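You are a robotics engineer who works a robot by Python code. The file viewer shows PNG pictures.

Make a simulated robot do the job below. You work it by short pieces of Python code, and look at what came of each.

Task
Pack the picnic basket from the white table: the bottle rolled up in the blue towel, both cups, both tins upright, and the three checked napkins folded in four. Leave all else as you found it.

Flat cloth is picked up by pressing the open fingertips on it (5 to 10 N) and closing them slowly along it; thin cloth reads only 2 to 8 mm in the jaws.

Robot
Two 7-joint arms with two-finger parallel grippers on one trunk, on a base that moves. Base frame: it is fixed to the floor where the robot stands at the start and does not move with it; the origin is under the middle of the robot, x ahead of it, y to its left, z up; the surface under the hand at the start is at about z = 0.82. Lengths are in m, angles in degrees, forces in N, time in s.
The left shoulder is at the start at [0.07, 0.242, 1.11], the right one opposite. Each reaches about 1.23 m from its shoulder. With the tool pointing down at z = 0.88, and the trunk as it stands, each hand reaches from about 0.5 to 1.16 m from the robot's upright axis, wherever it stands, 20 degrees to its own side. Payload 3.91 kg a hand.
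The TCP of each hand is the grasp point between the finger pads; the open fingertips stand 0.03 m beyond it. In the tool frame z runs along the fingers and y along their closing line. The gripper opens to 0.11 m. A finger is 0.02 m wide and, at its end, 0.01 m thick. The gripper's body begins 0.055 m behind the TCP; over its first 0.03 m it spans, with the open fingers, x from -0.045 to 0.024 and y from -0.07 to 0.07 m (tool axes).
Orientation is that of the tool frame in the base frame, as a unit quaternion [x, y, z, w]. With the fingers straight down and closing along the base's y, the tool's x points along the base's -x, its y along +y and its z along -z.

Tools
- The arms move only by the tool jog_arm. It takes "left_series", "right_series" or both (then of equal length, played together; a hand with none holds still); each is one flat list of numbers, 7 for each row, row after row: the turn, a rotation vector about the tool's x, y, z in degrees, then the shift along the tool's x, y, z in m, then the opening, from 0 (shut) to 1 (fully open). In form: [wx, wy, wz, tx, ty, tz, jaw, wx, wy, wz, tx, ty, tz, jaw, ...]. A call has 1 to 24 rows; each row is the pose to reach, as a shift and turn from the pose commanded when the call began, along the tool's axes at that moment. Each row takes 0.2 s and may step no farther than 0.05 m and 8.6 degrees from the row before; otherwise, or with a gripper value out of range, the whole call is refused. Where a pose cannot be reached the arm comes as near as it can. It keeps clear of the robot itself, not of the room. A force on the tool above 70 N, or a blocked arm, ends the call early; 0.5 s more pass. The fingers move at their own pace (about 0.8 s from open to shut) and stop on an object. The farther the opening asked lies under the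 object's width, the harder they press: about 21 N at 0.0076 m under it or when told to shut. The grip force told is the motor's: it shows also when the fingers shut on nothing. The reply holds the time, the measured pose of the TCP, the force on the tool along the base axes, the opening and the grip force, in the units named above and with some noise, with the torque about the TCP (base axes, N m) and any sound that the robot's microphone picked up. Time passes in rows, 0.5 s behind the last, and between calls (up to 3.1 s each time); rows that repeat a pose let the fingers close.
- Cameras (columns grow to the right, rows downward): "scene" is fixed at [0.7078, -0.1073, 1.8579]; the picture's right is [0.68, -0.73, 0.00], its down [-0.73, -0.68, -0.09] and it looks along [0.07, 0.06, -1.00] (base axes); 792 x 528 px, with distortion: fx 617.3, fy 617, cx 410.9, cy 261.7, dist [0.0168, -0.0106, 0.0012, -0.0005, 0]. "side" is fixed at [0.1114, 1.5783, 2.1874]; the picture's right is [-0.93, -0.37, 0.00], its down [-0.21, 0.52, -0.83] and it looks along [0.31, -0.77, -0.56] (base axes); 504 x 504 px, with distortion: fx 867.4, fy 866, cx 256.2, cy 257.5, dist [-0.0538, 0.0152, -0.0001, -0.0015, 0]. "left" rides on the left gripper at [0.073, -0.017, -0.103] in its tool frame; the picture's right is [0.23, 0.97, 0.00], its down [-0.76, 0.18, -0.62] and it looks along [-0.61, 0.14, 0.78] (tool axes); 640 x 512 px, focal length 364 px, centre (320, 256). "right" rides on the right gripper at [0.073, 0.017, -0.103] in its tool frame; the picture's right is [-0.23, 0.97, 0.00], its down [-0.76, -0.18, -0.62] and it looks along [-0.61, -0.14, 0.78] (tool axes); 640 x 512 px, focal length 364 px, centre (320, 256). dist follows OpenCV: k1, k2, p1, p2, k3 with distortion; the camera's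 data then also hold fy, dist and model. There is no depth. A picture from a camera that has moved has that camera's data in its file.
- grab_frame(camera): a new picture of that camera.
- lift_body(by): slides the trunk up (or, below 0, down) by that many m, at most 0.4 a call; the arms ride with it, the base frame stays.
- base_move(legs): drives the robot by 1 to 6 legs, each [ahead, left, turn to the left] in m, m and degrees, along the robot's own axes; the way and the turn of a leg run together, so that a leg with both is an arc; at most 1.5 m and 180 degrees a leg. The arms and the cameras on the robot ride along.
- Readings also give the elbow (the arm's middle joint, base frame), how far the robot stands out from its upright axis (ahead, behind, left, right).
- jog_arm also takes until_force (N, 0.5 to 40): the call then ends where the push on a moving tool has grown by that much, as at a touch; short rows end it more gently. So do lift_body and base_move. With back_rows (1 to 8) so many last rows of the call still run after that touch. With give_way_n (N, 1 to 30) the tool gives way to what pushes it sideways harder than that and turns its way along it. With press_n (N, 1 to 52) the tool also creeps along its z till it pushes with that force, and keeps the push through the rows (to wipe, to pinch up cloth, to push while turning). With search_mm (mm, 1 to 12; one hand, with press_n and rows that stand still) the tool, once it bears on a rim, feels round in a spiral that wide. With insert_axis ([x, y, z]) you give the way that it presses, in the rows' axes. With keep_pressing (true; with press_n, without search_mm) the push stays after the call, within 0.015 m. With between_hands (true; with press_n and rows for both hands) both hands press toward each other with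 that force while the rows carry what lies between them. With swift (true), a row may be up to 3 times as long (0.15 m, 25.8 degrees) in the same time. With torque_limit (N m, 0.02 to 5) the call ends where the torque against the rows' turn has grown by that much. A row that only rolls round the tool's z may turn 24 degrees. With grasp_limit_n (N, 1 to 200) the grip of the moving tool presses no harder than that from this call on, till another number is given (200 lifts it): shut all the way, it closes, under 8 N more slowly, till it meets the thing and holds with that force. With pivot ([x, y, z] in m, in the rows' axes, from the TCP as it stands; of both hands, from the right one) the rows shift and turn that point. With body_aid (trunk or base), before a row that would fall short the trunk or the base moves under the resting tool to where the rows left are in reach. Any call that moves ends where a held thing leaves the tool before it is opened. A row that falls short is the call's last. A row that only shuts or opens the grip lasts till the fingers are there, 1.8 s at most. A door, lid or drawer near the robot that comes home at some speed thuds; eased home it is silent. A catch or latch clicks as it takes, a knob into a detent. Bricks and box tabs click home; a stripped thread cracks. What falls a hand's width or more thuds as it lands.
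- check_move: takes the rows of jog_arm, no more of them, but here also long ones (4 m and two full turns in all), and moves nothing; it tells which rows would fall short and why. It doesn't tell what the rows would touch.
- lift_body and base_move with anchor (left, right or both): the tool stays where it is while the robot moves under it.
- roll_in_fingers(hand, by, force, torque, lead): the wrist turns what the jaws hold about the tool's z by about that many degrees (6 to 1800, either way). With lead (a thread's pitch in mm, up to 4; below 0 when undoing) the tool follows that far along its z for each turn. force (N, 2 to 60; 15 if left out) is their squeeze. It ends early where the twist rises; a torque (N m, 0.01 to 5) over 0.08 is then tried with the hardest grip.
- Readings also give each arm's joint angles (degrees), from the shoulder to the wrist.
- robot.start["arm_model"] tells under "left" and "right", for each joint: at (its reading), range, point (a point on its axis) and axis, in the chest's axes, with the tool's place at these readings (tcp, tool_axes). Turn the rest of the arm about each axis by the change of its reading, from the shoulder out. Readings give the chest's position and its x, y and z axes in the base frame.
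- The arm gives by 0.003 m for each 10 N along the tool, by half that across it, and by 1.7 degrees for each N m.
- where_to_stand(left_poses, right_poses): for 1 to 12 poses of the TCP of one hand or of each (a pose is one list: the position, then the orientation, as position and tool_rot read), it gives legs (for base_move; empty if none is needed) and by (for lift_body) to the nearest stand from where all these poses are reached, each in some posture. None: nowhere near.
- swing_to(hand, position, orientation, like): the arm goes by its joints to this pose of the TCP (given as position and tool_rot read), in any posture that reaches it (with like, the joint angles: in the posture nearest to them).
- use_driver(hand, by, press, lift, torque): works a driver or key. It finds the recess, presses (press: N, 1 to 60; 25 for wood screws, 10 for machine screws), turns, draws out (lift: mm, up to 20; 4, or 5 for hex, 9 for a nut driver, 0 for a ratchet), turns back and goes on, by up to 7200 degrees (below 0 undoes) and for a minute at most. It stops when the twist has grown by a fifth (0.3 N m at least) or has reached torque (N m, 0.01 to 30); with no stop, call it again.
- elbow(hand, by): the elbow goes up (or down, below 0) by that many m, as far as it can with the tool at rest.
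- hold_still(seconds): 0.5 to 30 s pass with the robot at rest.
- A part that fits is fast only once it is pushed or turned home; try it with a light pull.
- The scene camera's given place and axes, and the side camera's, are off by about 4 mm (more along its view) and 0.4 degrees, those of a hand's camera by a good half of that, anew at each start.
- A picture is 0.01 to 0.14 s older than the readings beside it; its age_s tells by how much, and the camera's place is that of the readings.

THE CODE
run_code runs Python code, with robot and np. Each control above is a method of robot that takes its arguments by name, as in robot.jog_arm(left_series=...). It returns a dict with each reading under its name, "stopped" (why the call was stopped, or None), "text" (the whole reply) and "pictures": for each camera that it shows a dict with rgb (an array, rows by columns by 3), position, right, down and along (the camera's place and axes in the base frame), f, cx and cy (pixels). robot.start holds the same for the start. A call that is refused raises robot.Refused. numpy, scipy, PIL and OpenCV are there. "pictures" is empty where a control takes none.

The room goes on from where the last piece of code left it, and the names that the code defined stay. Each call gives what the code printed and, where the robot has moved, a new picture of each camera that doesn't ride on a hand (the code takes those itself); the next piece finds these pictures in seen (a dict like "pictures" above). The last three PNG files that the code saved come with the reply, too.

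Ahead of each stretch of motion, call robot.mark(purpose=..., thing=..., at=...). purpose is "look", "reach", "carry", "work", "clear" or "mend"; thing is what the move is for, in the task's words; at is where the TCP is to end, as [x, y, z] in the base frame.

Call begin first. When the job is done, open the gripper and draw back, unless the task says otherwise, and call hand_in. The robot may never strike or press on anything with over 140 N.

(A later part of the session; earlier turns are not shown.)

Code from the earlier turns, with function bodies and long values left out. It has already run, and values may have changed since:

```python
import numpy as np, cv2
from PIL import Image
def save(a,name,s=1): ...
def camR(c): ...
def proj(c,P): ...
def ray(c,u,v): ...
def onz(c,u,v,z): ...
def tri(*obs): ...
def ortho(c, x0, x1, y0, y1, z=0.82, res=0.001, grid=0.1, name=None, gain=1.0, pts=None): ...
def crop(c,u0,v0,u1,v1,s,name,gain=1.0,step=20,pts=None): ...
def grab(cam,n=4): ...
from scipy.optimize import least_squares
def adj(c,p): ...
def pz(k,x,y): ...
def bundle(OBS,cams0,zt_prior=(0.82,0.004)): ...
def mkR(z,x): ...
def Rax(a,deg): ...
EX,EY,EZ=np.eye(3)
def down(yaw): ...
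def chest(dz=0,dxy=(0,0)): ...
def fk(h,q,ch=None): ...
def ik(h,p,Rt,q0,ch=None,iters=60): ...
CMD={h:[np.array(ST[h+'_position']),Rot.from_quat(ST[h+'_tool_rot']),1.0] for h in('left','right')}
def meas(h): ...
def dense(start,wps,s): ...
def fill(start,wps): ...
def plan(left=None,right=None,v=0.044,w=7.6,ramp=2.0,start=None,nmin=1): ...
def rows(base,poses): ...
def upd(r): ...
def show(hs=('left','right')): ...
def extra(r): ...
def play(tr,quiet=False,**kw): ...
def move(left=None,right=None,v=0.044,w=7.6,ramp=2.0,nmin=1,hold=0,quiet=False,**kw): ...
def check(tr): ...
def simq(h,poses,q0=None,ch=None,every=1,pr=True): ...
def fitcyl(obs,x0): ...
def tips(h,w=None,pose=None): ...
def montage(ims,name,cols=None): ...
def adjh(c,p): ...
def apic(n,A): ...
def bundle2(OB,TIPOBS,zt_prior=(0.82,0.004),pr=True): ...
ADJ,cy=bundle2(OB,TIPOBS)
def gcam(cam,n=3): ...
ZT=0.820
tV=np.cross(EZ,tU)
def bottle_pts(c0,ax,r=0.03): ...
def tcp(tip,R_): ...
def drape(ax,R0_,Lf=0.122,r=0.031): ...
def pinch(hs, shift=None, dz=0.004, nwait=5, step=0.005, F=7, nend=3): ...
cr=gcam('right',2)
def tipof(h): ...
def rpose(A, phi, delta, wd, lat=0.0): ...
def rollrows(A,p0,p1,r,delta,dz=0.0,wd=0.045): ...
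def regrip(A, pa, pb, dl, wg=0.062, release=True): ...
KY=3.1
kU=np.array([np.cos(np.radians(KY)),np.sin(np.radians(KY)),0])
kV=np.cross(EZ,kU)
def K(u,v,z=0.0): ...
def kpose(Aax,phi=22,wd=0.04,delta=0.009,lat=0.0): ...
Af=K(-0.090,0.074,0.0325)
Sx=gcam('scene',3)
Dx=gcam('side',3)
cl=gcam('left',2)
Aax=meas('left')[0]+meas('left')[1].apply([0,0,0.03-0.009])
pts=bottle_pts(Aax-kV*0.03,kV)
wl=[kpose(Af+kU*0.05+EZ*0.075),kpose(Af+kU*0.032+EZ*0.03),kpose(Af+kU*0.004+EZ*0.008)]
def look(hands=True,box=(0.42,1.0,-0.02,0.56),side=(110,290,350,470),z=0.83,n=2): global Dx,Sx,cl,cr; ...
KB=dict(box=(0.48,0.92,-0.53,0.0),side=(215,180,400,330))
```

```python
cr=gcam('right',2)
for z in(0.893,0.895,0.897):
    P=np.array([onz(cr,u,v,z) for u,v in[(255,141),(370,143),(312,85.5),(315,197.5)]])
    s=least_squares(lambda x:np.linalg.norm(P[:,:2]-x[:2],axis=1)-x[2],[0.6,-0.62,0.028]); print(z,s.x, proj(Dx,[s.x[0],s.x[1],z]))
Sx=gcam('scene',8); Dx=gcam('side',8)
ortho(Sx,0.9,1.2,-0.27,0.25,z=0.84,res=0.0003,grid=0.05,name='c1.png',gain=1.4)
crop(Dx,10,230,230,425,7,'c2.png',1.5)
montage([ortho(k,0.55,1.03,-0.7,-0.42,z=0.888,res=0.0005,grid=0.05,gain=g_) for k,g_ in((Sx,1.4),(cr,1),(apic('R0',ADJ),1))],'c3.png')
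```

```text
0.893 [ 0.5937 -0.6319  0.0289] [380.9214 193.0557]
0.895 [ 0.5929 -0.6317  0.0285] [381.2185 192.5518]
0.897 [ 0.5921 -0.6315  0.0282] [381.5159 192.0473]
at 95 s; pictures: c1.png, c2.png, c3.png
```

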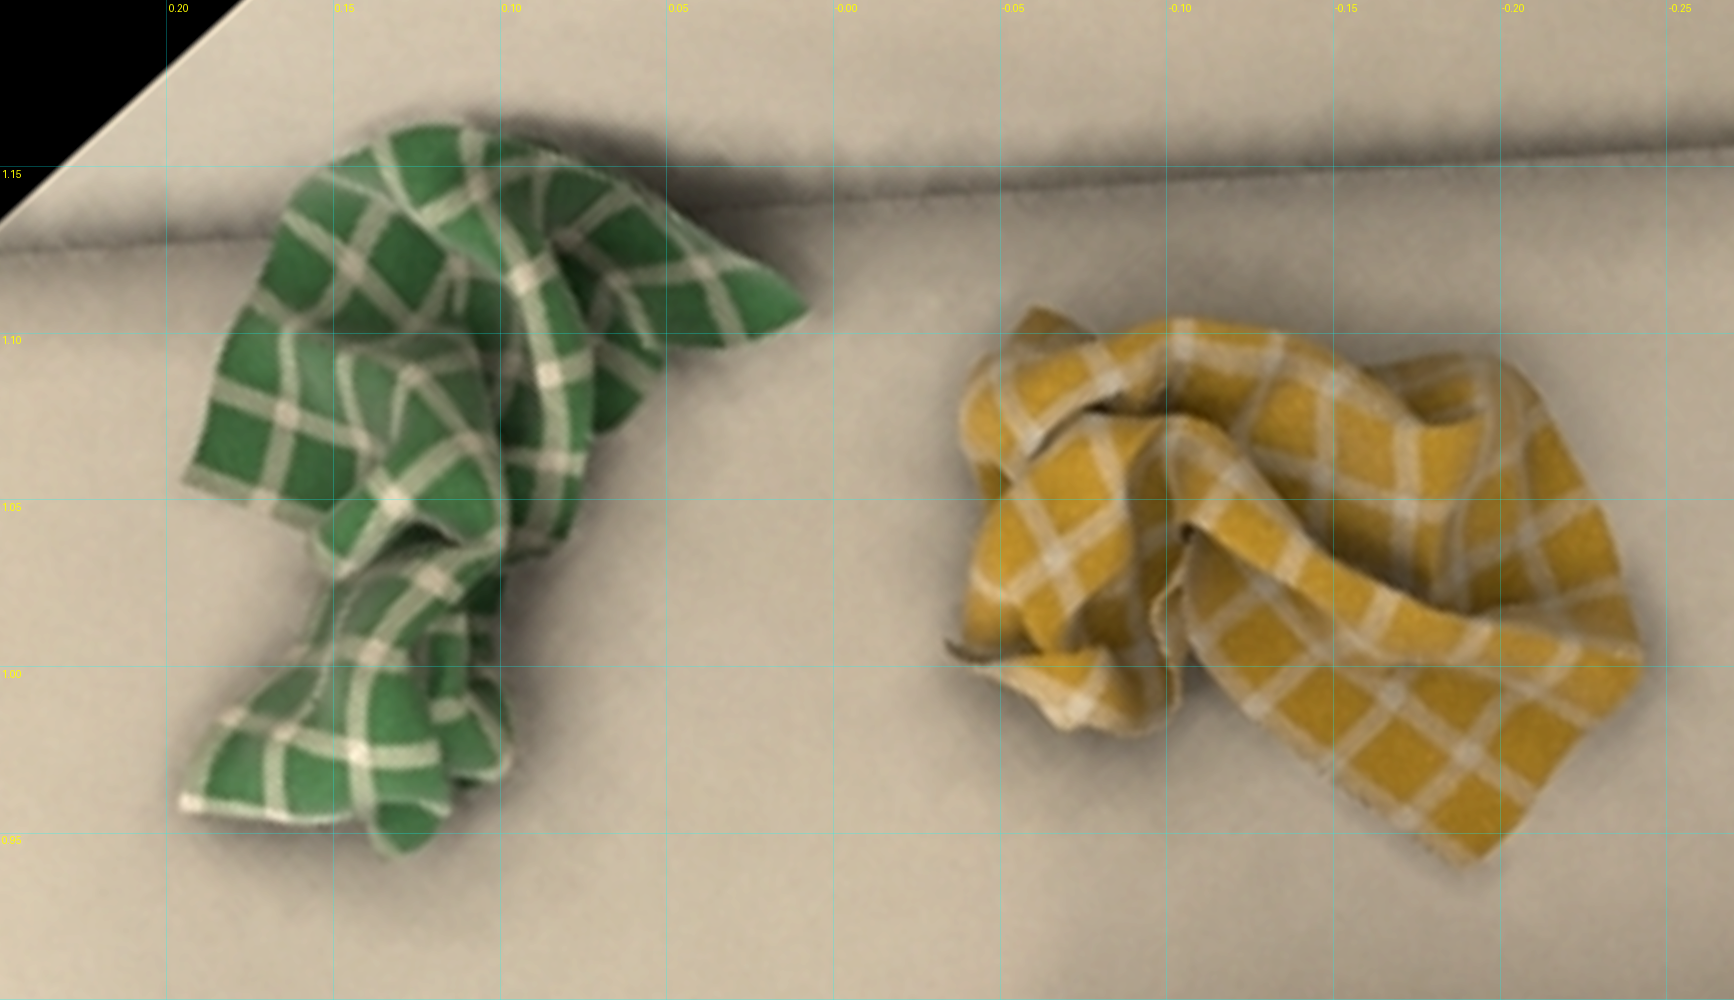

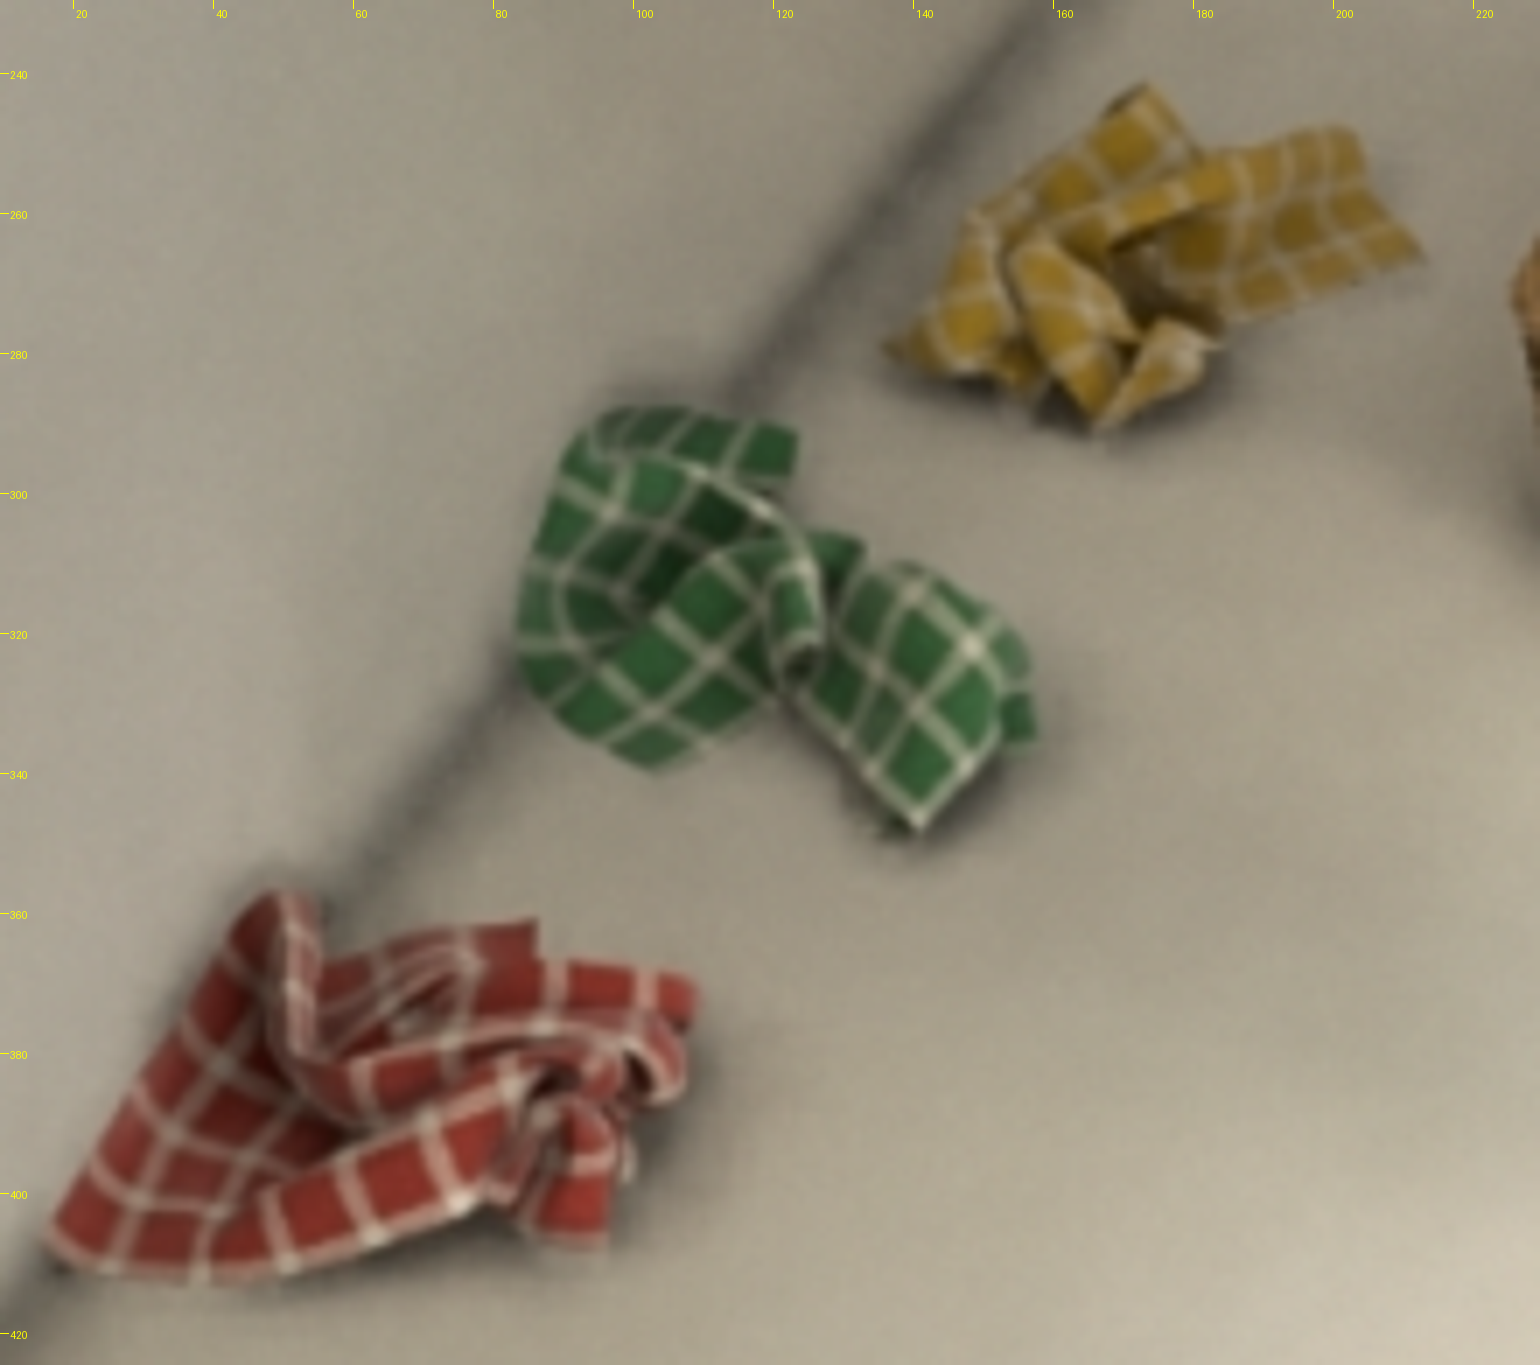

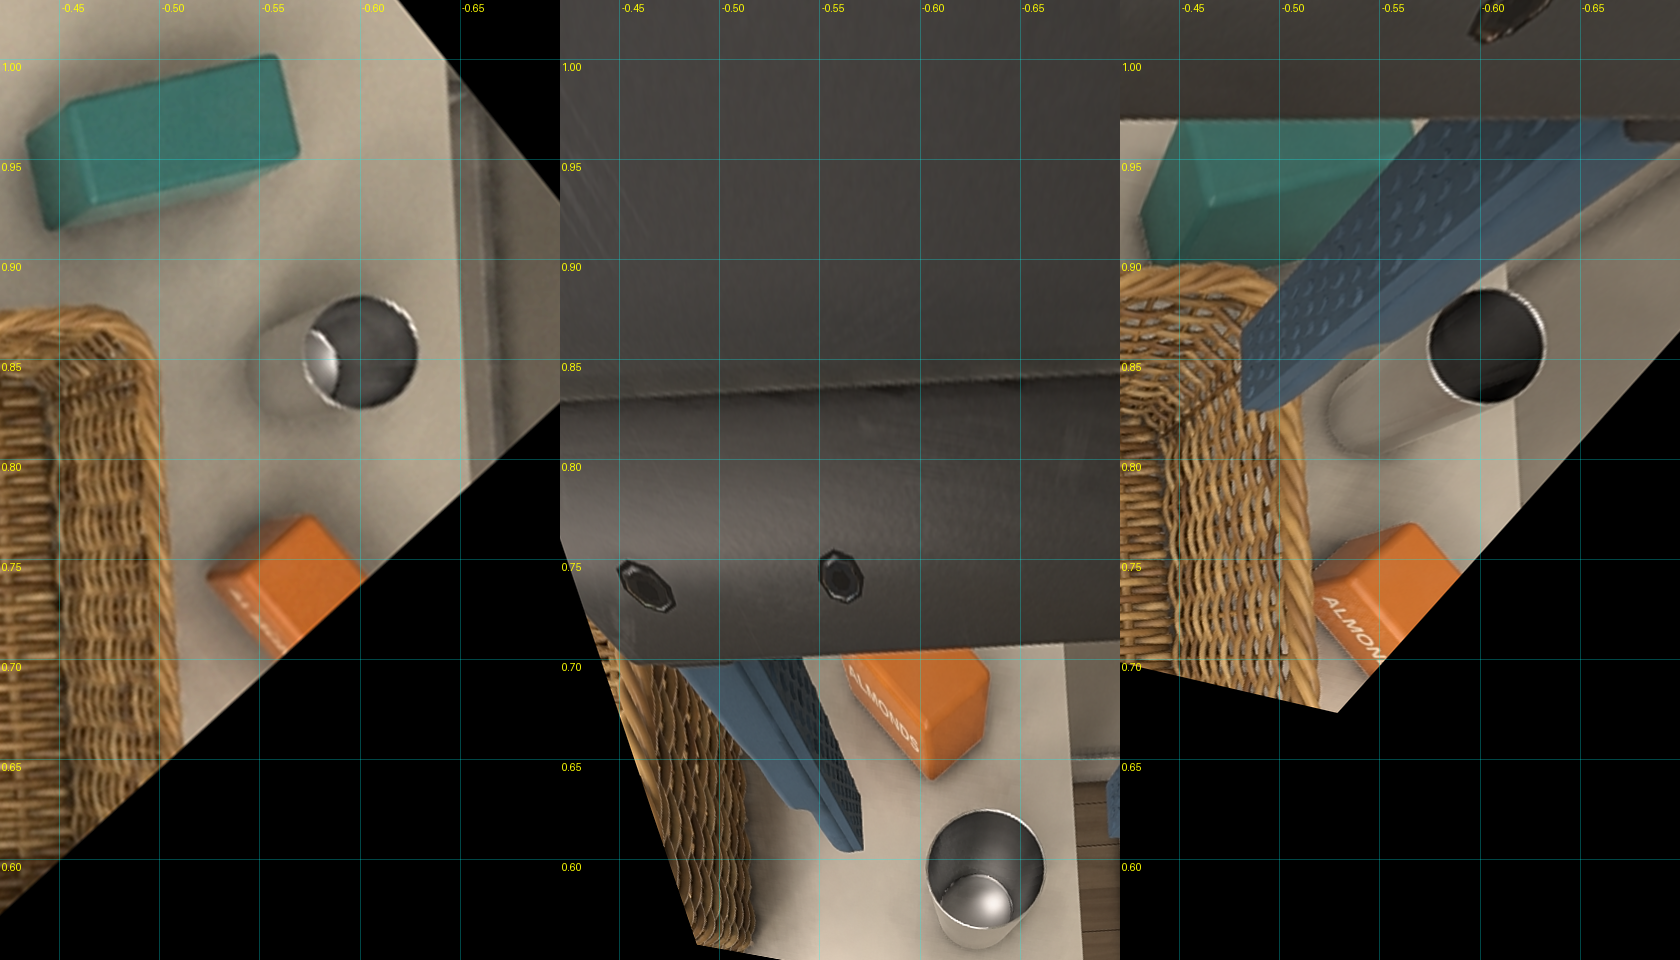

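```python
pl0,Rl0,_=CMD['left']; zl=Rl0.apply([0,0,1])
o=[[pl0-EZ*0.001,Rl0,0.04/0.11],[pl0-EZ*0.0015,Rl0,0.060/0.11],[pl0-EZ*0.0015,Rl0,0.066/0.11],[pl0-EZ*0.001,Rl0,0.073/0.11],[pl0-zl*0.004,Rl0,0.080/0.11]]
t=plan(left=[(pl0-zl*0.05,Rl0,0.084/0.11),(np.array([0.69,-0.15,1.02]),Rax(tV,12)*down(85),0.7),(np.array([0.82,0.03,1.07]),down(45),0.5),(np.array([0.90,0.15,1.06]),down(15),0.4)],start={'left':o[-1]})
Lrows=o+t['left']; n=len(Lrows)
CUP2=np.array([0.593,-0.6317,ZT]); gz=0.040+0.03
Rc=down(KY)
t=plan(right=[(CUP2+EZ*gz,Rc,0.72)],v=0.012,ramp=2)['right']
t+= [[CUP2+EZ*gz,Rc,0.60],[CUP2+EZ*gz,Rc,0.52]]+[[CUP2+EZ*gz,Rc,0.4]]*3
Rrows=[list(CMD['right'])]*(n-len(t))+t
tr={'left':Lrows,'right':Rrows}; check(tr)
robot.mark(purpose='clear',thing='bottle in the blue towel',at=Lrows[-1][0].tolist())
play({h:tr[h][:9] for h in tr},grasp_limit_n=200)
robot.mark(purpose='reach',thing='cup',at=Rrows[-1][0].tolist())
play({h:tr[h][9:] for h in tr})
look(**KB,z=0.86)
```

```text
21 rows; every row is in reach
t=98.0 rows=9 stopped=None :: left joints allow a turn about the tool's z of: [160.0, -220.0] | right joints allow a turn about the tool's z of: [330.0, -10.0]
 left: p[ 0.6667 -0.1704  0.9967] dcmd[-1.091   0.0332  0.0228]mm dR0.4 F[-0.1, 0.7, -0.2] T[-0.07, -0.01, 0.03] w0.0806 g0.1 q[114.1, 9.8, -110.7, 94.8, -51.3, 76.0, -18.0] el[0.567, 0.3, 1.318]
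 right: p[ 0.5956 -0.6287  0.9549] dcmd[ 0.8857 -0.1714 -3.6714]mm dR0.3 F[-0.1, 0.1, 0.1] T[-0.01, -0.03, 0.0] w0.0881 g0.1 q[97.4, 89.3, -92.6, 112.2, -88.5, 94.1, -160.0] el[0.113, -0.783, 1.114]
t=100.9 rows=12 stopped=None :: left joints allow a turn about the tool's z of: [50.0, -300.0] | right joints allow a turn about the tool's z of: [330.0, -10.0]
 left: p[0.8983 0.1509 1.062 ] dcmd[-1.7  0.9  2. ]mm dR0.4 F[0.2, 0.6, -0.3] T[-0.07, 0.02, 0.0] w0.0445 g0.1 q[111.6, 31.4, -107.9, 81.7, -71.3, 86.3, -117.7] el[0.52, 0.494, 1.276]
 right: p[ 0.5932 -0.6313  0.8865] dcmd[ 0.2  0.4 -3.5]mm dR0.3 F[-0.1, 0.3, 0.2] T[-0.03, -0.02, 0.0] w0.0568 g20.7 q[92.7, 89.8, -95.7, 112.1, -91.3, 87.0, -160.6] el[0.109, -0.783, 1.108]
at 101 s; pictures: scene, side, a.png, b.png
```

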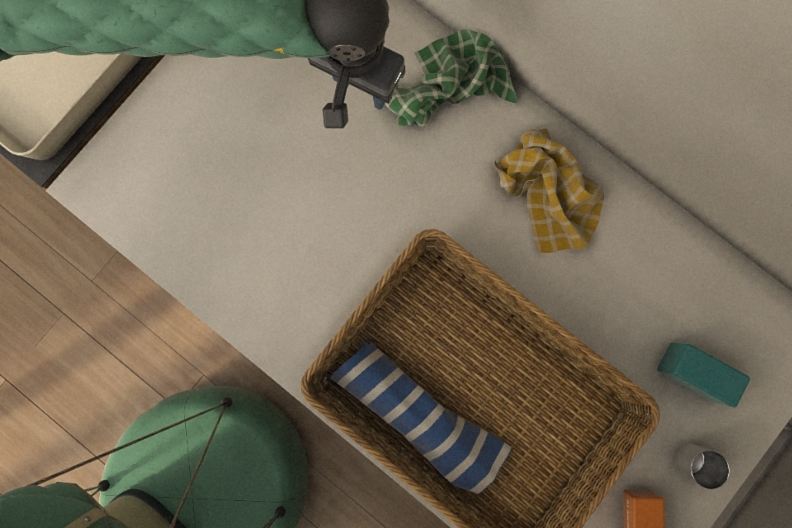

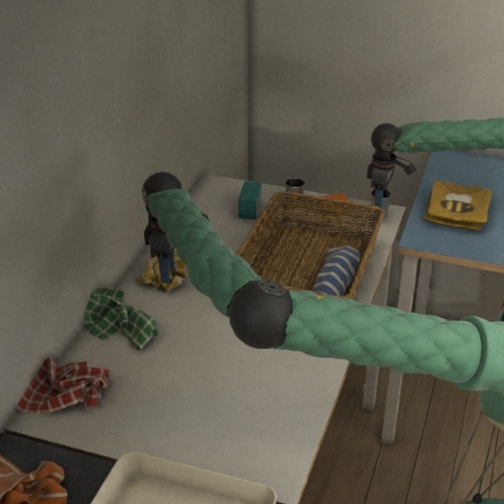

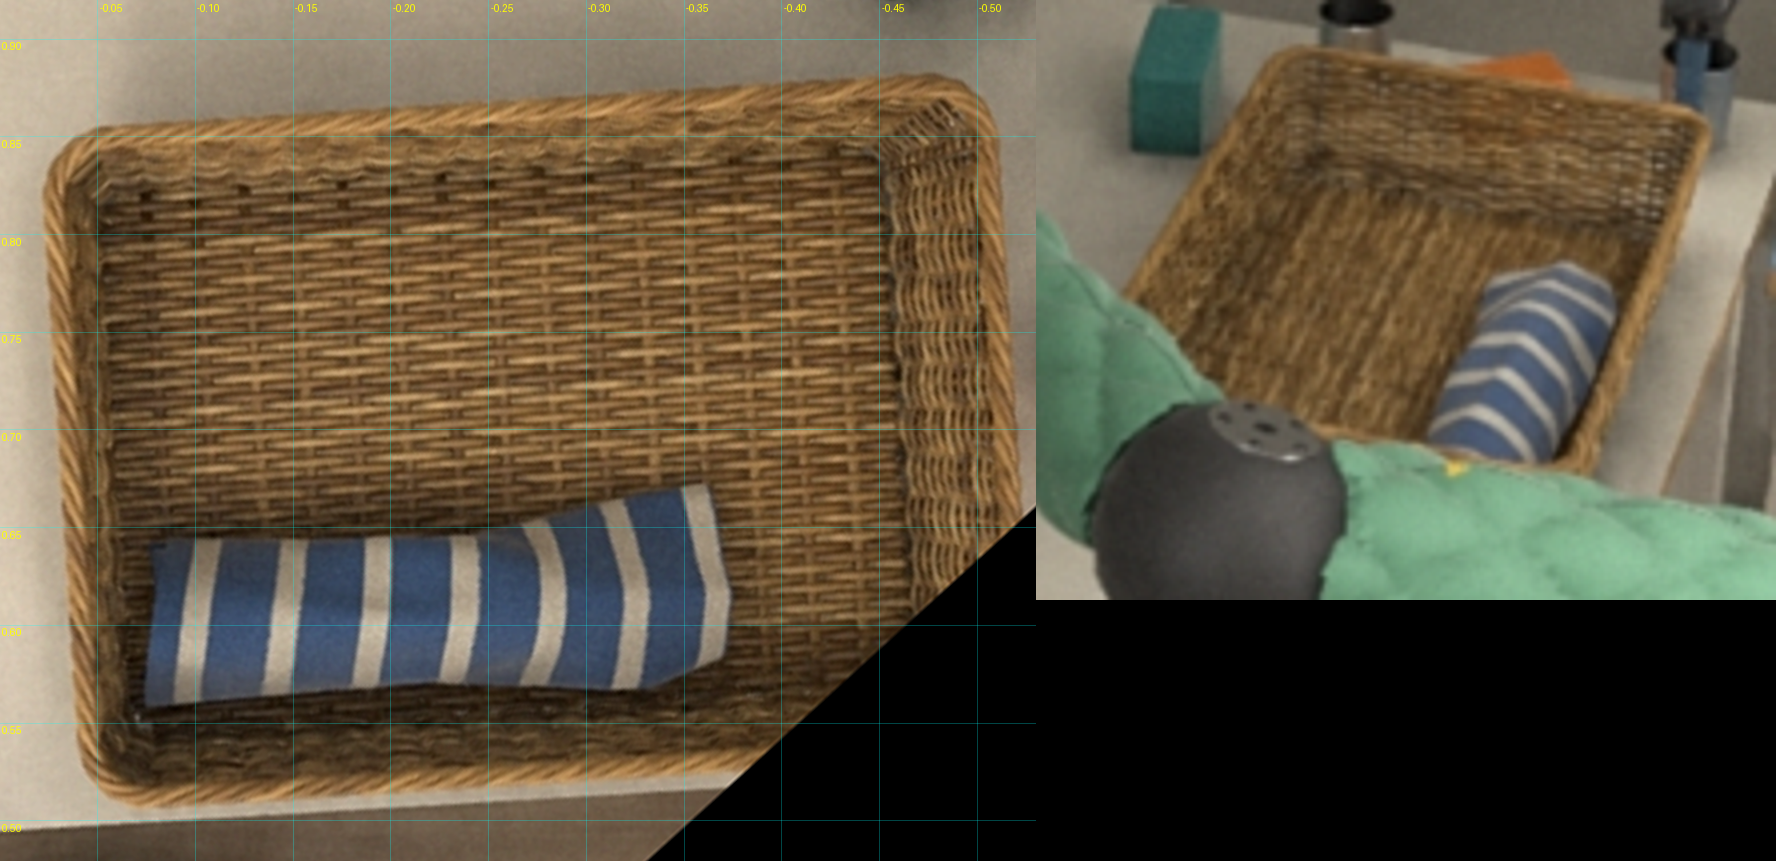

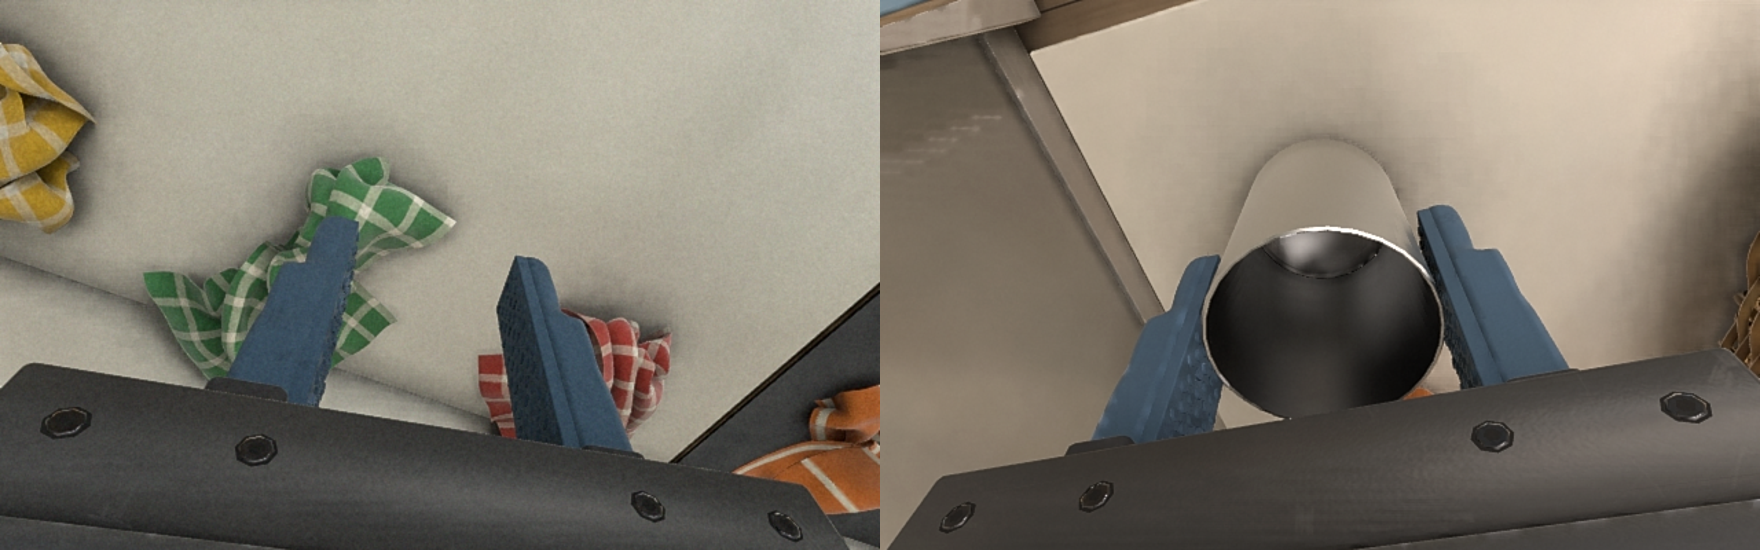

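```python
def sync(*hs):
    for h in hs: CMD[h][0]=meas(h)[0]
sync('right')
Lg=gcam('left',3)
p0=CMD['right'][0].copy(); hb=p0[2]-ZT
C2=K(-0.099,-0.161); C2[2]=0.832+hb
wr=[(p0+[0,0.005,0.09],),(np.array([0.598,-0.57,1.035]),),(np.array([C2[0],C2[1]-0.035,1.035]),),(C2+EZ*0.08,),(C2+EZ*0.008,)]
tr=plan(right=wr,v=0.04); check(tr)
robot.mark(purpose='carry',thing='cup',at=C2.tolist())
play(tr)
r=move(right=[(C2-EZ*0.008,)],v=0.004,ramp=1,until_force=2.5)
print('floor',meas('right')[0][2]-hb)
look(**KB,z=0.86)
```

```text
13 rows; every row is in reach
t=104.0 rows=13 stopped=None :: right joints allow a turn about the tool's z of: [310.0, -30.0]
 right: p[ 0.6041 -0.4311  0.9067] dcmd[0.7484 0.0182 0.2   ]mm dR0.3 F[-0.1, 0.0, -0.6] T[-0.02, -0.04, 0.0] w0.0568 g20.6 q[93.2, 77.7, -94.3, 123.8, -90.4, 88.4, -136.8] el[0.222, -0.763, 1.115]
t=105.8 rows=6 stopped=stopped in row 6 (right hand): the force on the tool changed by as much as was asked; the commanded pose now lies on the row's line, as far along as the tool got :: right joints allow a turn about the tool's z of: [310.0, -30.0] | stopped in row 6 (right hand): the force on the tool changed by as much as was asked; the commanded pose now lies on the row's line, as far along as the tool got
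 right: p[ 0.6051 -0.4315  0.8945] dcmd[0. 0. 0.]mm dR0.0 F[0.0, 0.2, -0.4] T[-0.04, -0.03, -0.01] w0.0568 g20.6 q[92.1, 77.6, -94.5, 123.6, -91.3, 87.4, -136.8] el[0.223, -0.763, 1.112]
floor 0.828
at 106 s; pictures: scene, side, a.png, b.png
```

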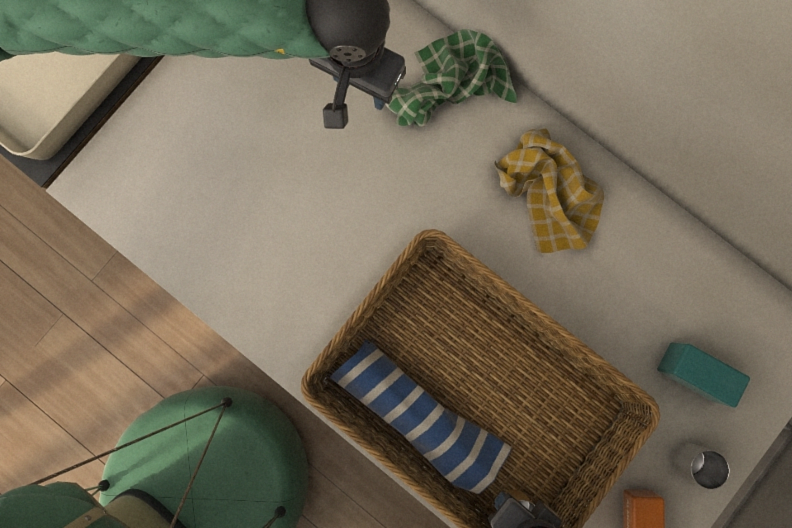

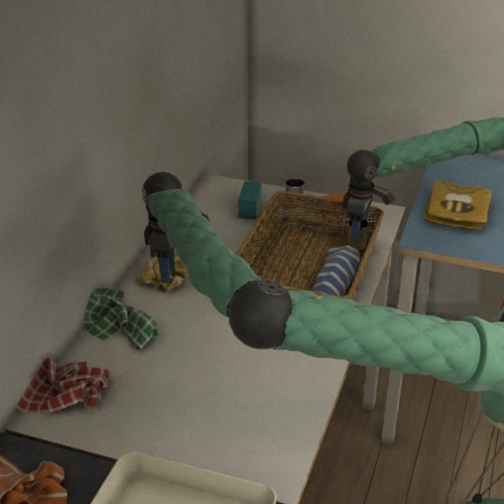

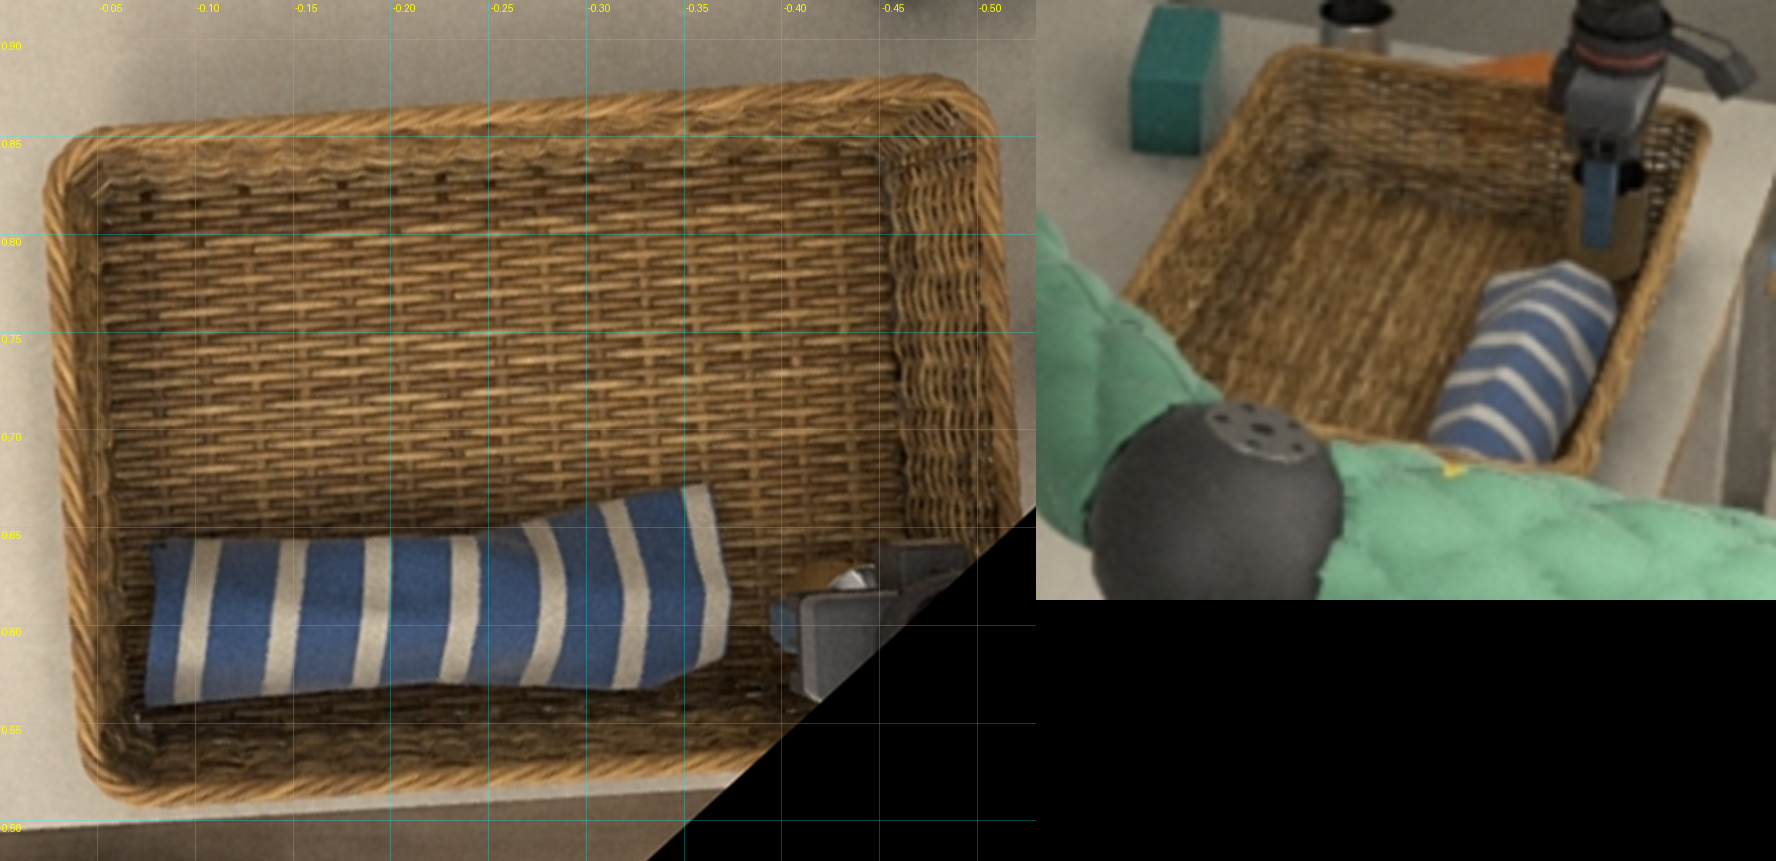

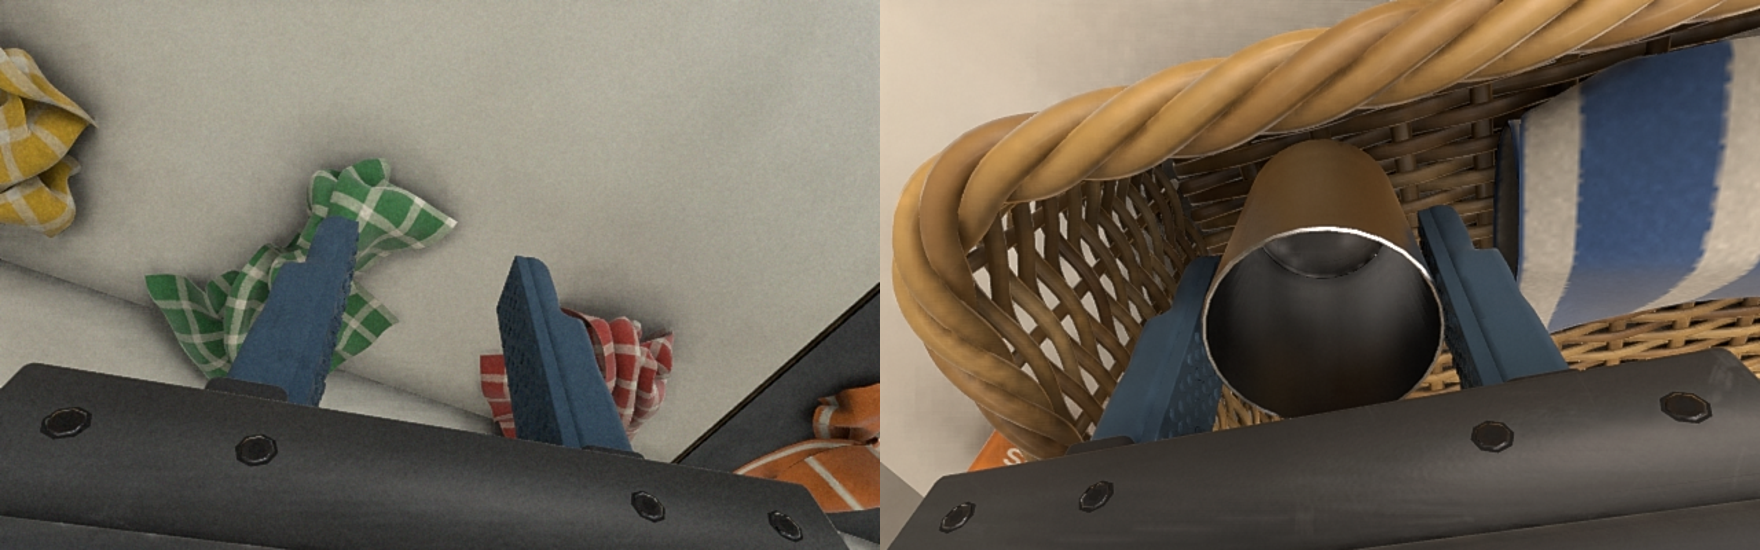

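```python
ZF=0.828
p0,R0_,_=CMD['right']; p0=p0-EZ*0.0003
CUP1=np.array([0.8529,-0.5961,ZT]); Rc1=down(-12); G1=CUP1+EZ*0.068
o=[[p0,R0_,0.056/0.11],[p0,R0_,0.063/0.11],[p0,R0_,0.068/0.11]]
t=plan(right=[(p0+EZ*0.06,R0_,0.068/0.11),(np.array([0.66,-0.465,1.005]),down(0),0.7),(np.array([0.80,-0.565,1.0]),down(-10),0.76),(G1+EZ*0.06,Rc1,0.76),(G1,Rc1,0.74)],start={'right':o[-1]},v=0.04)['right']
o+=t+[[G1,Rc1,0.62],[G1,Rc1,0.52]]+[[G1,Rc1,0.4]]*2
check({'right':o})
robot.mark(purpose='clear',thing='cup',at=(p0+EZ*0.08).tolist())
play({'right':o[:7]})
robot.mark(purpose='reach',thing='cup',at=G1.tolist())
play({'right':o[7:]})
cr=gcam('right',1); save(cr['rgb'],'a.png',1.2)
```

```text
21 rows; every row is in reach
t=108.1 rows=7 stopped=None :: right joints allow a turn about the tool's z of: [310.0, -30.0]
 right: p[ 0.6344 -0.4501  0.9947] dcmd[-0.8437 -0.5326 -0.7197]mm dR0.2 F[0.3, 0.0, -0.2] T[0.0, 0.03, -0.01] w0.074 g0.0 q[96.7, 76.0, -88.0, 118.6, -84.7, 96.4, -138.5] el[0.235, -0.758, 1.13]
t=112.2 rows=14 stopped=None :: right joints allow a turn about the tool's z of: [320.0, -20.0]
 right: p[ 0.852  -0.596   0.8886] dcmd[-0.9  0.1  0.6]mm dR0.4 F[-0.4, 0.5, 1.7] T[-0.05, 0.06, -0.01] w0.057 g19.9 q[90.7, 62.5, -93.3, 79.6, -89.3, 86.7, -151.2] el[0.353, -0.705, 1.111]
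at 112 s; pictures: scene, side, a.png
```

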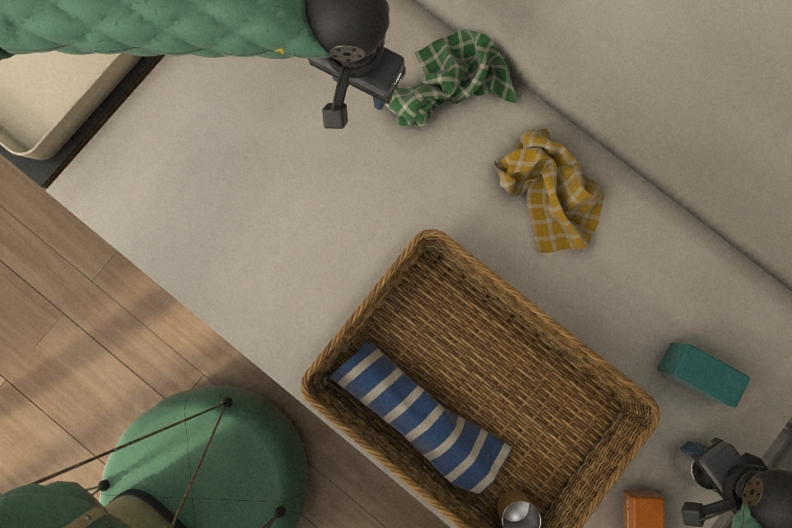

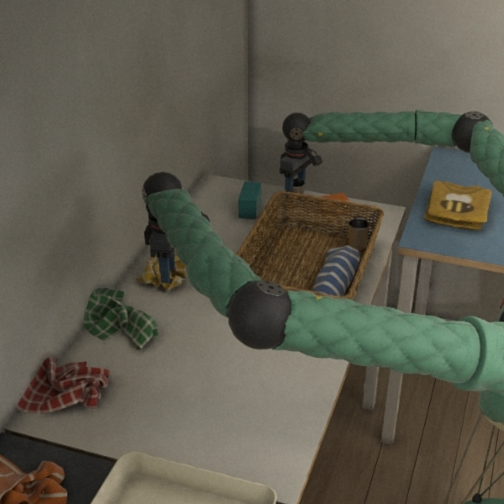

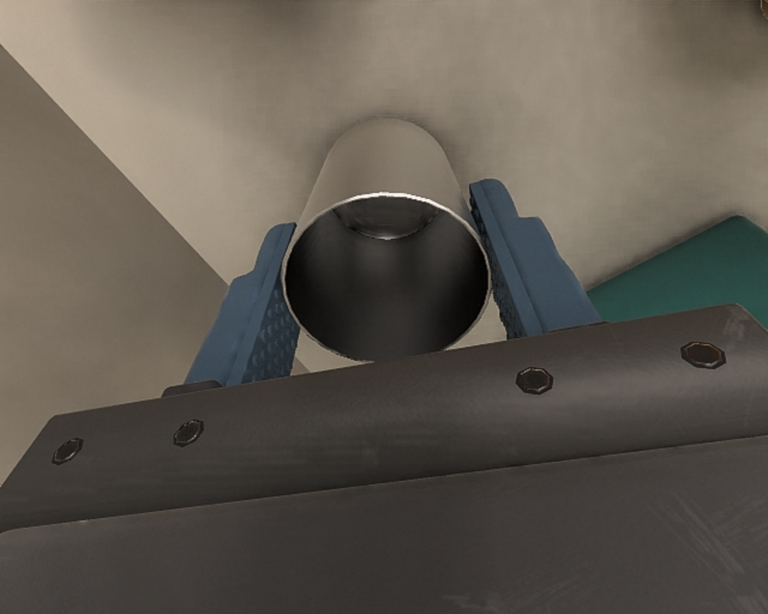

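```python
p0=CMD['right'][0].copy(); hb=meas('right')[0][2]-ZT
C1=K(-0.032,-0.163); C1[2]=ZF+hb
wr=[(p0+[-0.005,0.004,0.09],),(np.array([0.80,-0.545,1.035]),down(-8)),(np.array([C1[0]+0.02,C1[1]-0.015,1.035]),Rc),(C1+EZ*0.09,),(C1+EZ*0.005,)]
tr=plan(right=wr,v=0.04); check(tr)
robot.mark(purpose='carry',thing='cup',at=C1.tolist())
play(tr)
r=move(right=[(C1-EZ*0.006,)],v=0.004,ramp=1,until_force=2.5)
print('floor',meas('right')[0][2]-hb)
cr=gcam('right',1); save(cr['rgb'],'a.png',1.2)
# orange tin from the earlier pictures
R0a=apic('R0',ADJ); Sx=gcam('scene',3); Dx=gcam('side',3)
crop(Sx,610,475,690,528,10,'b.png',1.3,step=10)
```

```text
14 rows; every row is in reach
t=115.4 rows=14 stopped=None :: right joints allow a turn about the tool's z of: [310.0, -30.0]
 right: p[ 0.6696 -0.4301  0.9016] dcmd[-0.7617 -0.608   0.    ]mm dR0.2 F[-0.2, 0.0, -0.4] T[0.01, -0.03, 0.0] w0.057 g20.7 q[92.0, 71.9, -93.2, 115.6, -90.4, 88.4, -139.4] el[0.273, -0.745, 1.112]
t=116.6 rows=4 stopped=stopped in row 4 (right hand): the force on the tool changed by as much as was asked; the commanded pose now lies on the row's line, as far along as the tool got :: right joints allow a turn about the tool's z of: [310.0, -30.0] | stopped in row 4 (right hand): the force on the tool changed by as much as was asked; the commanded pose now lies on the row's line, as far along as the tool got
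 right: p[ 0.6699 -0.4294  0.8964] dcmd[0. 0. 0.]mm dR0.0 F[0.0, 0.3, 0.4] T[-0.02, -0.04, 0.0] w0.057 g20.3 q[91.5, 71.9, -93.1, 115.5, -90.7, 88.0, -139.4] el[0.274, -0.745, 1.11]
floor 0.8278
at 117 s; pictures: scene, side, a.png, b.png
```

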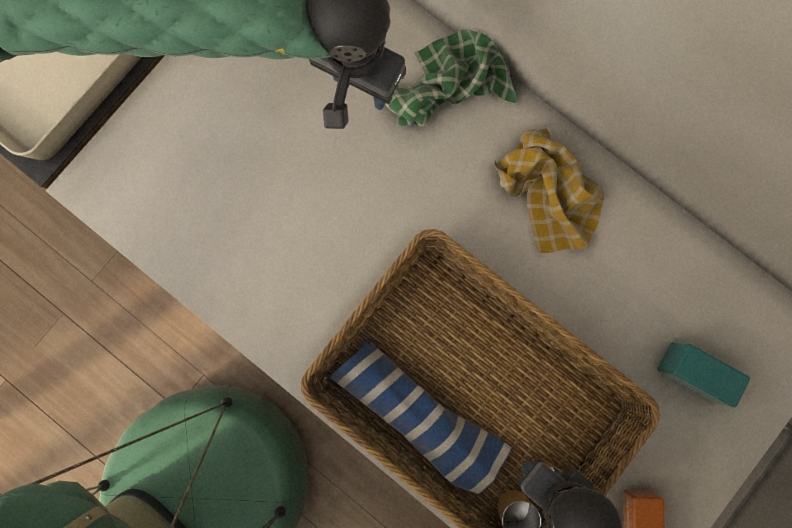

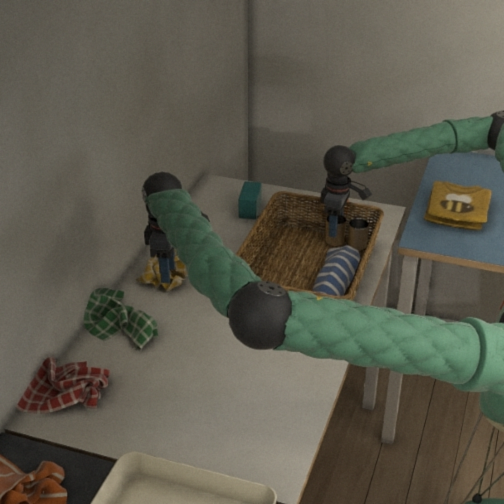

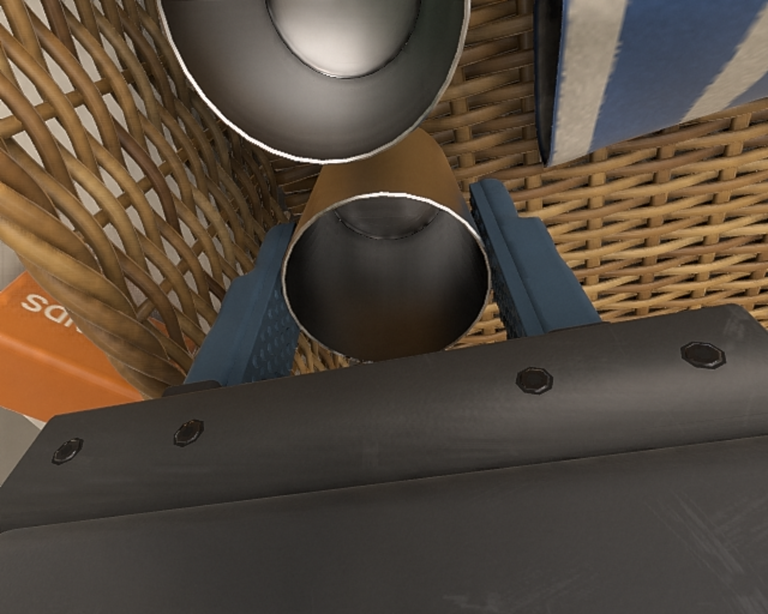

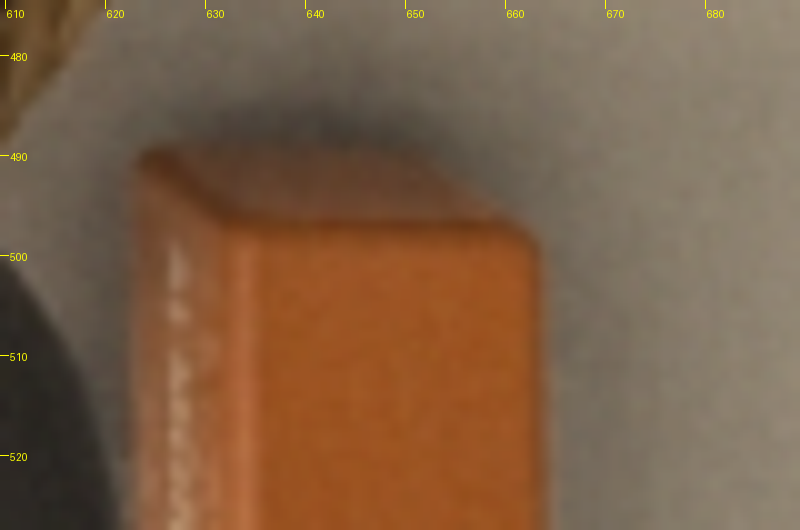

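```python
a,ea=tri((Sx,633,497.7),(R0a,61,110.5)); b,eb=tri((Sx,662.5,497.7),(R0a,51.5,156)); print(a,ea,b,eb,np.linalg.norm(a-b))
zo=(a[2]+b[2])/2
print(onz(Sx,633,527,zo),onz(Sx,663.5,527,zo),onz(Dx,342.5,192.7,zo),onz(Dx,348.5,199.5,zo))
```

```text
[ 0.7427 -0.5507  0.8668] [array([-0. ,  0.4]), array([0.7, 0.6])] [ 0.7742 -0.5866  0.8625] [array([0. , 0.3]), array([0.5, 0.3])] 0.047923141385909446
[ 0.7098 -0.5798  0.8647] [ 0.7418 -0.6147  0.8647] [ 0.7133 -0.6384  0.8647] [ 0.6846 -0.6063  0.8647]
at 117 s; pictures: none, as the robot has not moved
```

```python
p0,R0_,_=CMD['right']
OT=np.array([0.7287,-0.5954,ZT]); Ro=down(41.3-180); Go=OT+EZ*(0.020+0.03)
o=[[p0,R0_,0.056/0.11],[p0,R0_,0.063/0.11],[p0,R0_,0.068/0.11]]
t=plan(right=[(p0+EZ*0.06,R0_,0.068/0.11),(np.array([0.685,-0.46,1.0]),down(-35),0.66),(np.array([0.715,-0.56,0.995]),down(-105),0.7),(Go+EZ*0.07,Ro,0.72)],start={'right':o[-1]},v=0.04,w=8.2,ramp=1.5)['right']
o+=t; check({'right':o})
robot.mark(purpose='reach',thing='orange tin',at=Go.tolist())
play({'right':o})
cr=gcam('right',2); ortho(cr,0.64,0.82,-0.69,-0.5,z=0.867,res=0.0002,grid=0.02,name='a.png',pts=[OT]); save(cr['rgb'],'b.png')
```

```text
24 rows; every row is in reach
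t=122.3 rows=24 stopped=None :: right joints allow a turn about the tool's z of: [190.0, -150.0]
 right: p[ 0.7284 -0.595   0.9407] dcmd[-0.3  0.4  0.7]mm dR0.5 F[0.1, 0.1, -0.1] T[-0.01, 0.0, 0.0] w0.0796 g0.0 q[95.0, 75.2, -92.5, 98.6, -89.1, 91.4, -17.8] el[0.244, -0.756, 1.12]
at 122 s; pictures: scene, side, a.png, b.png
```

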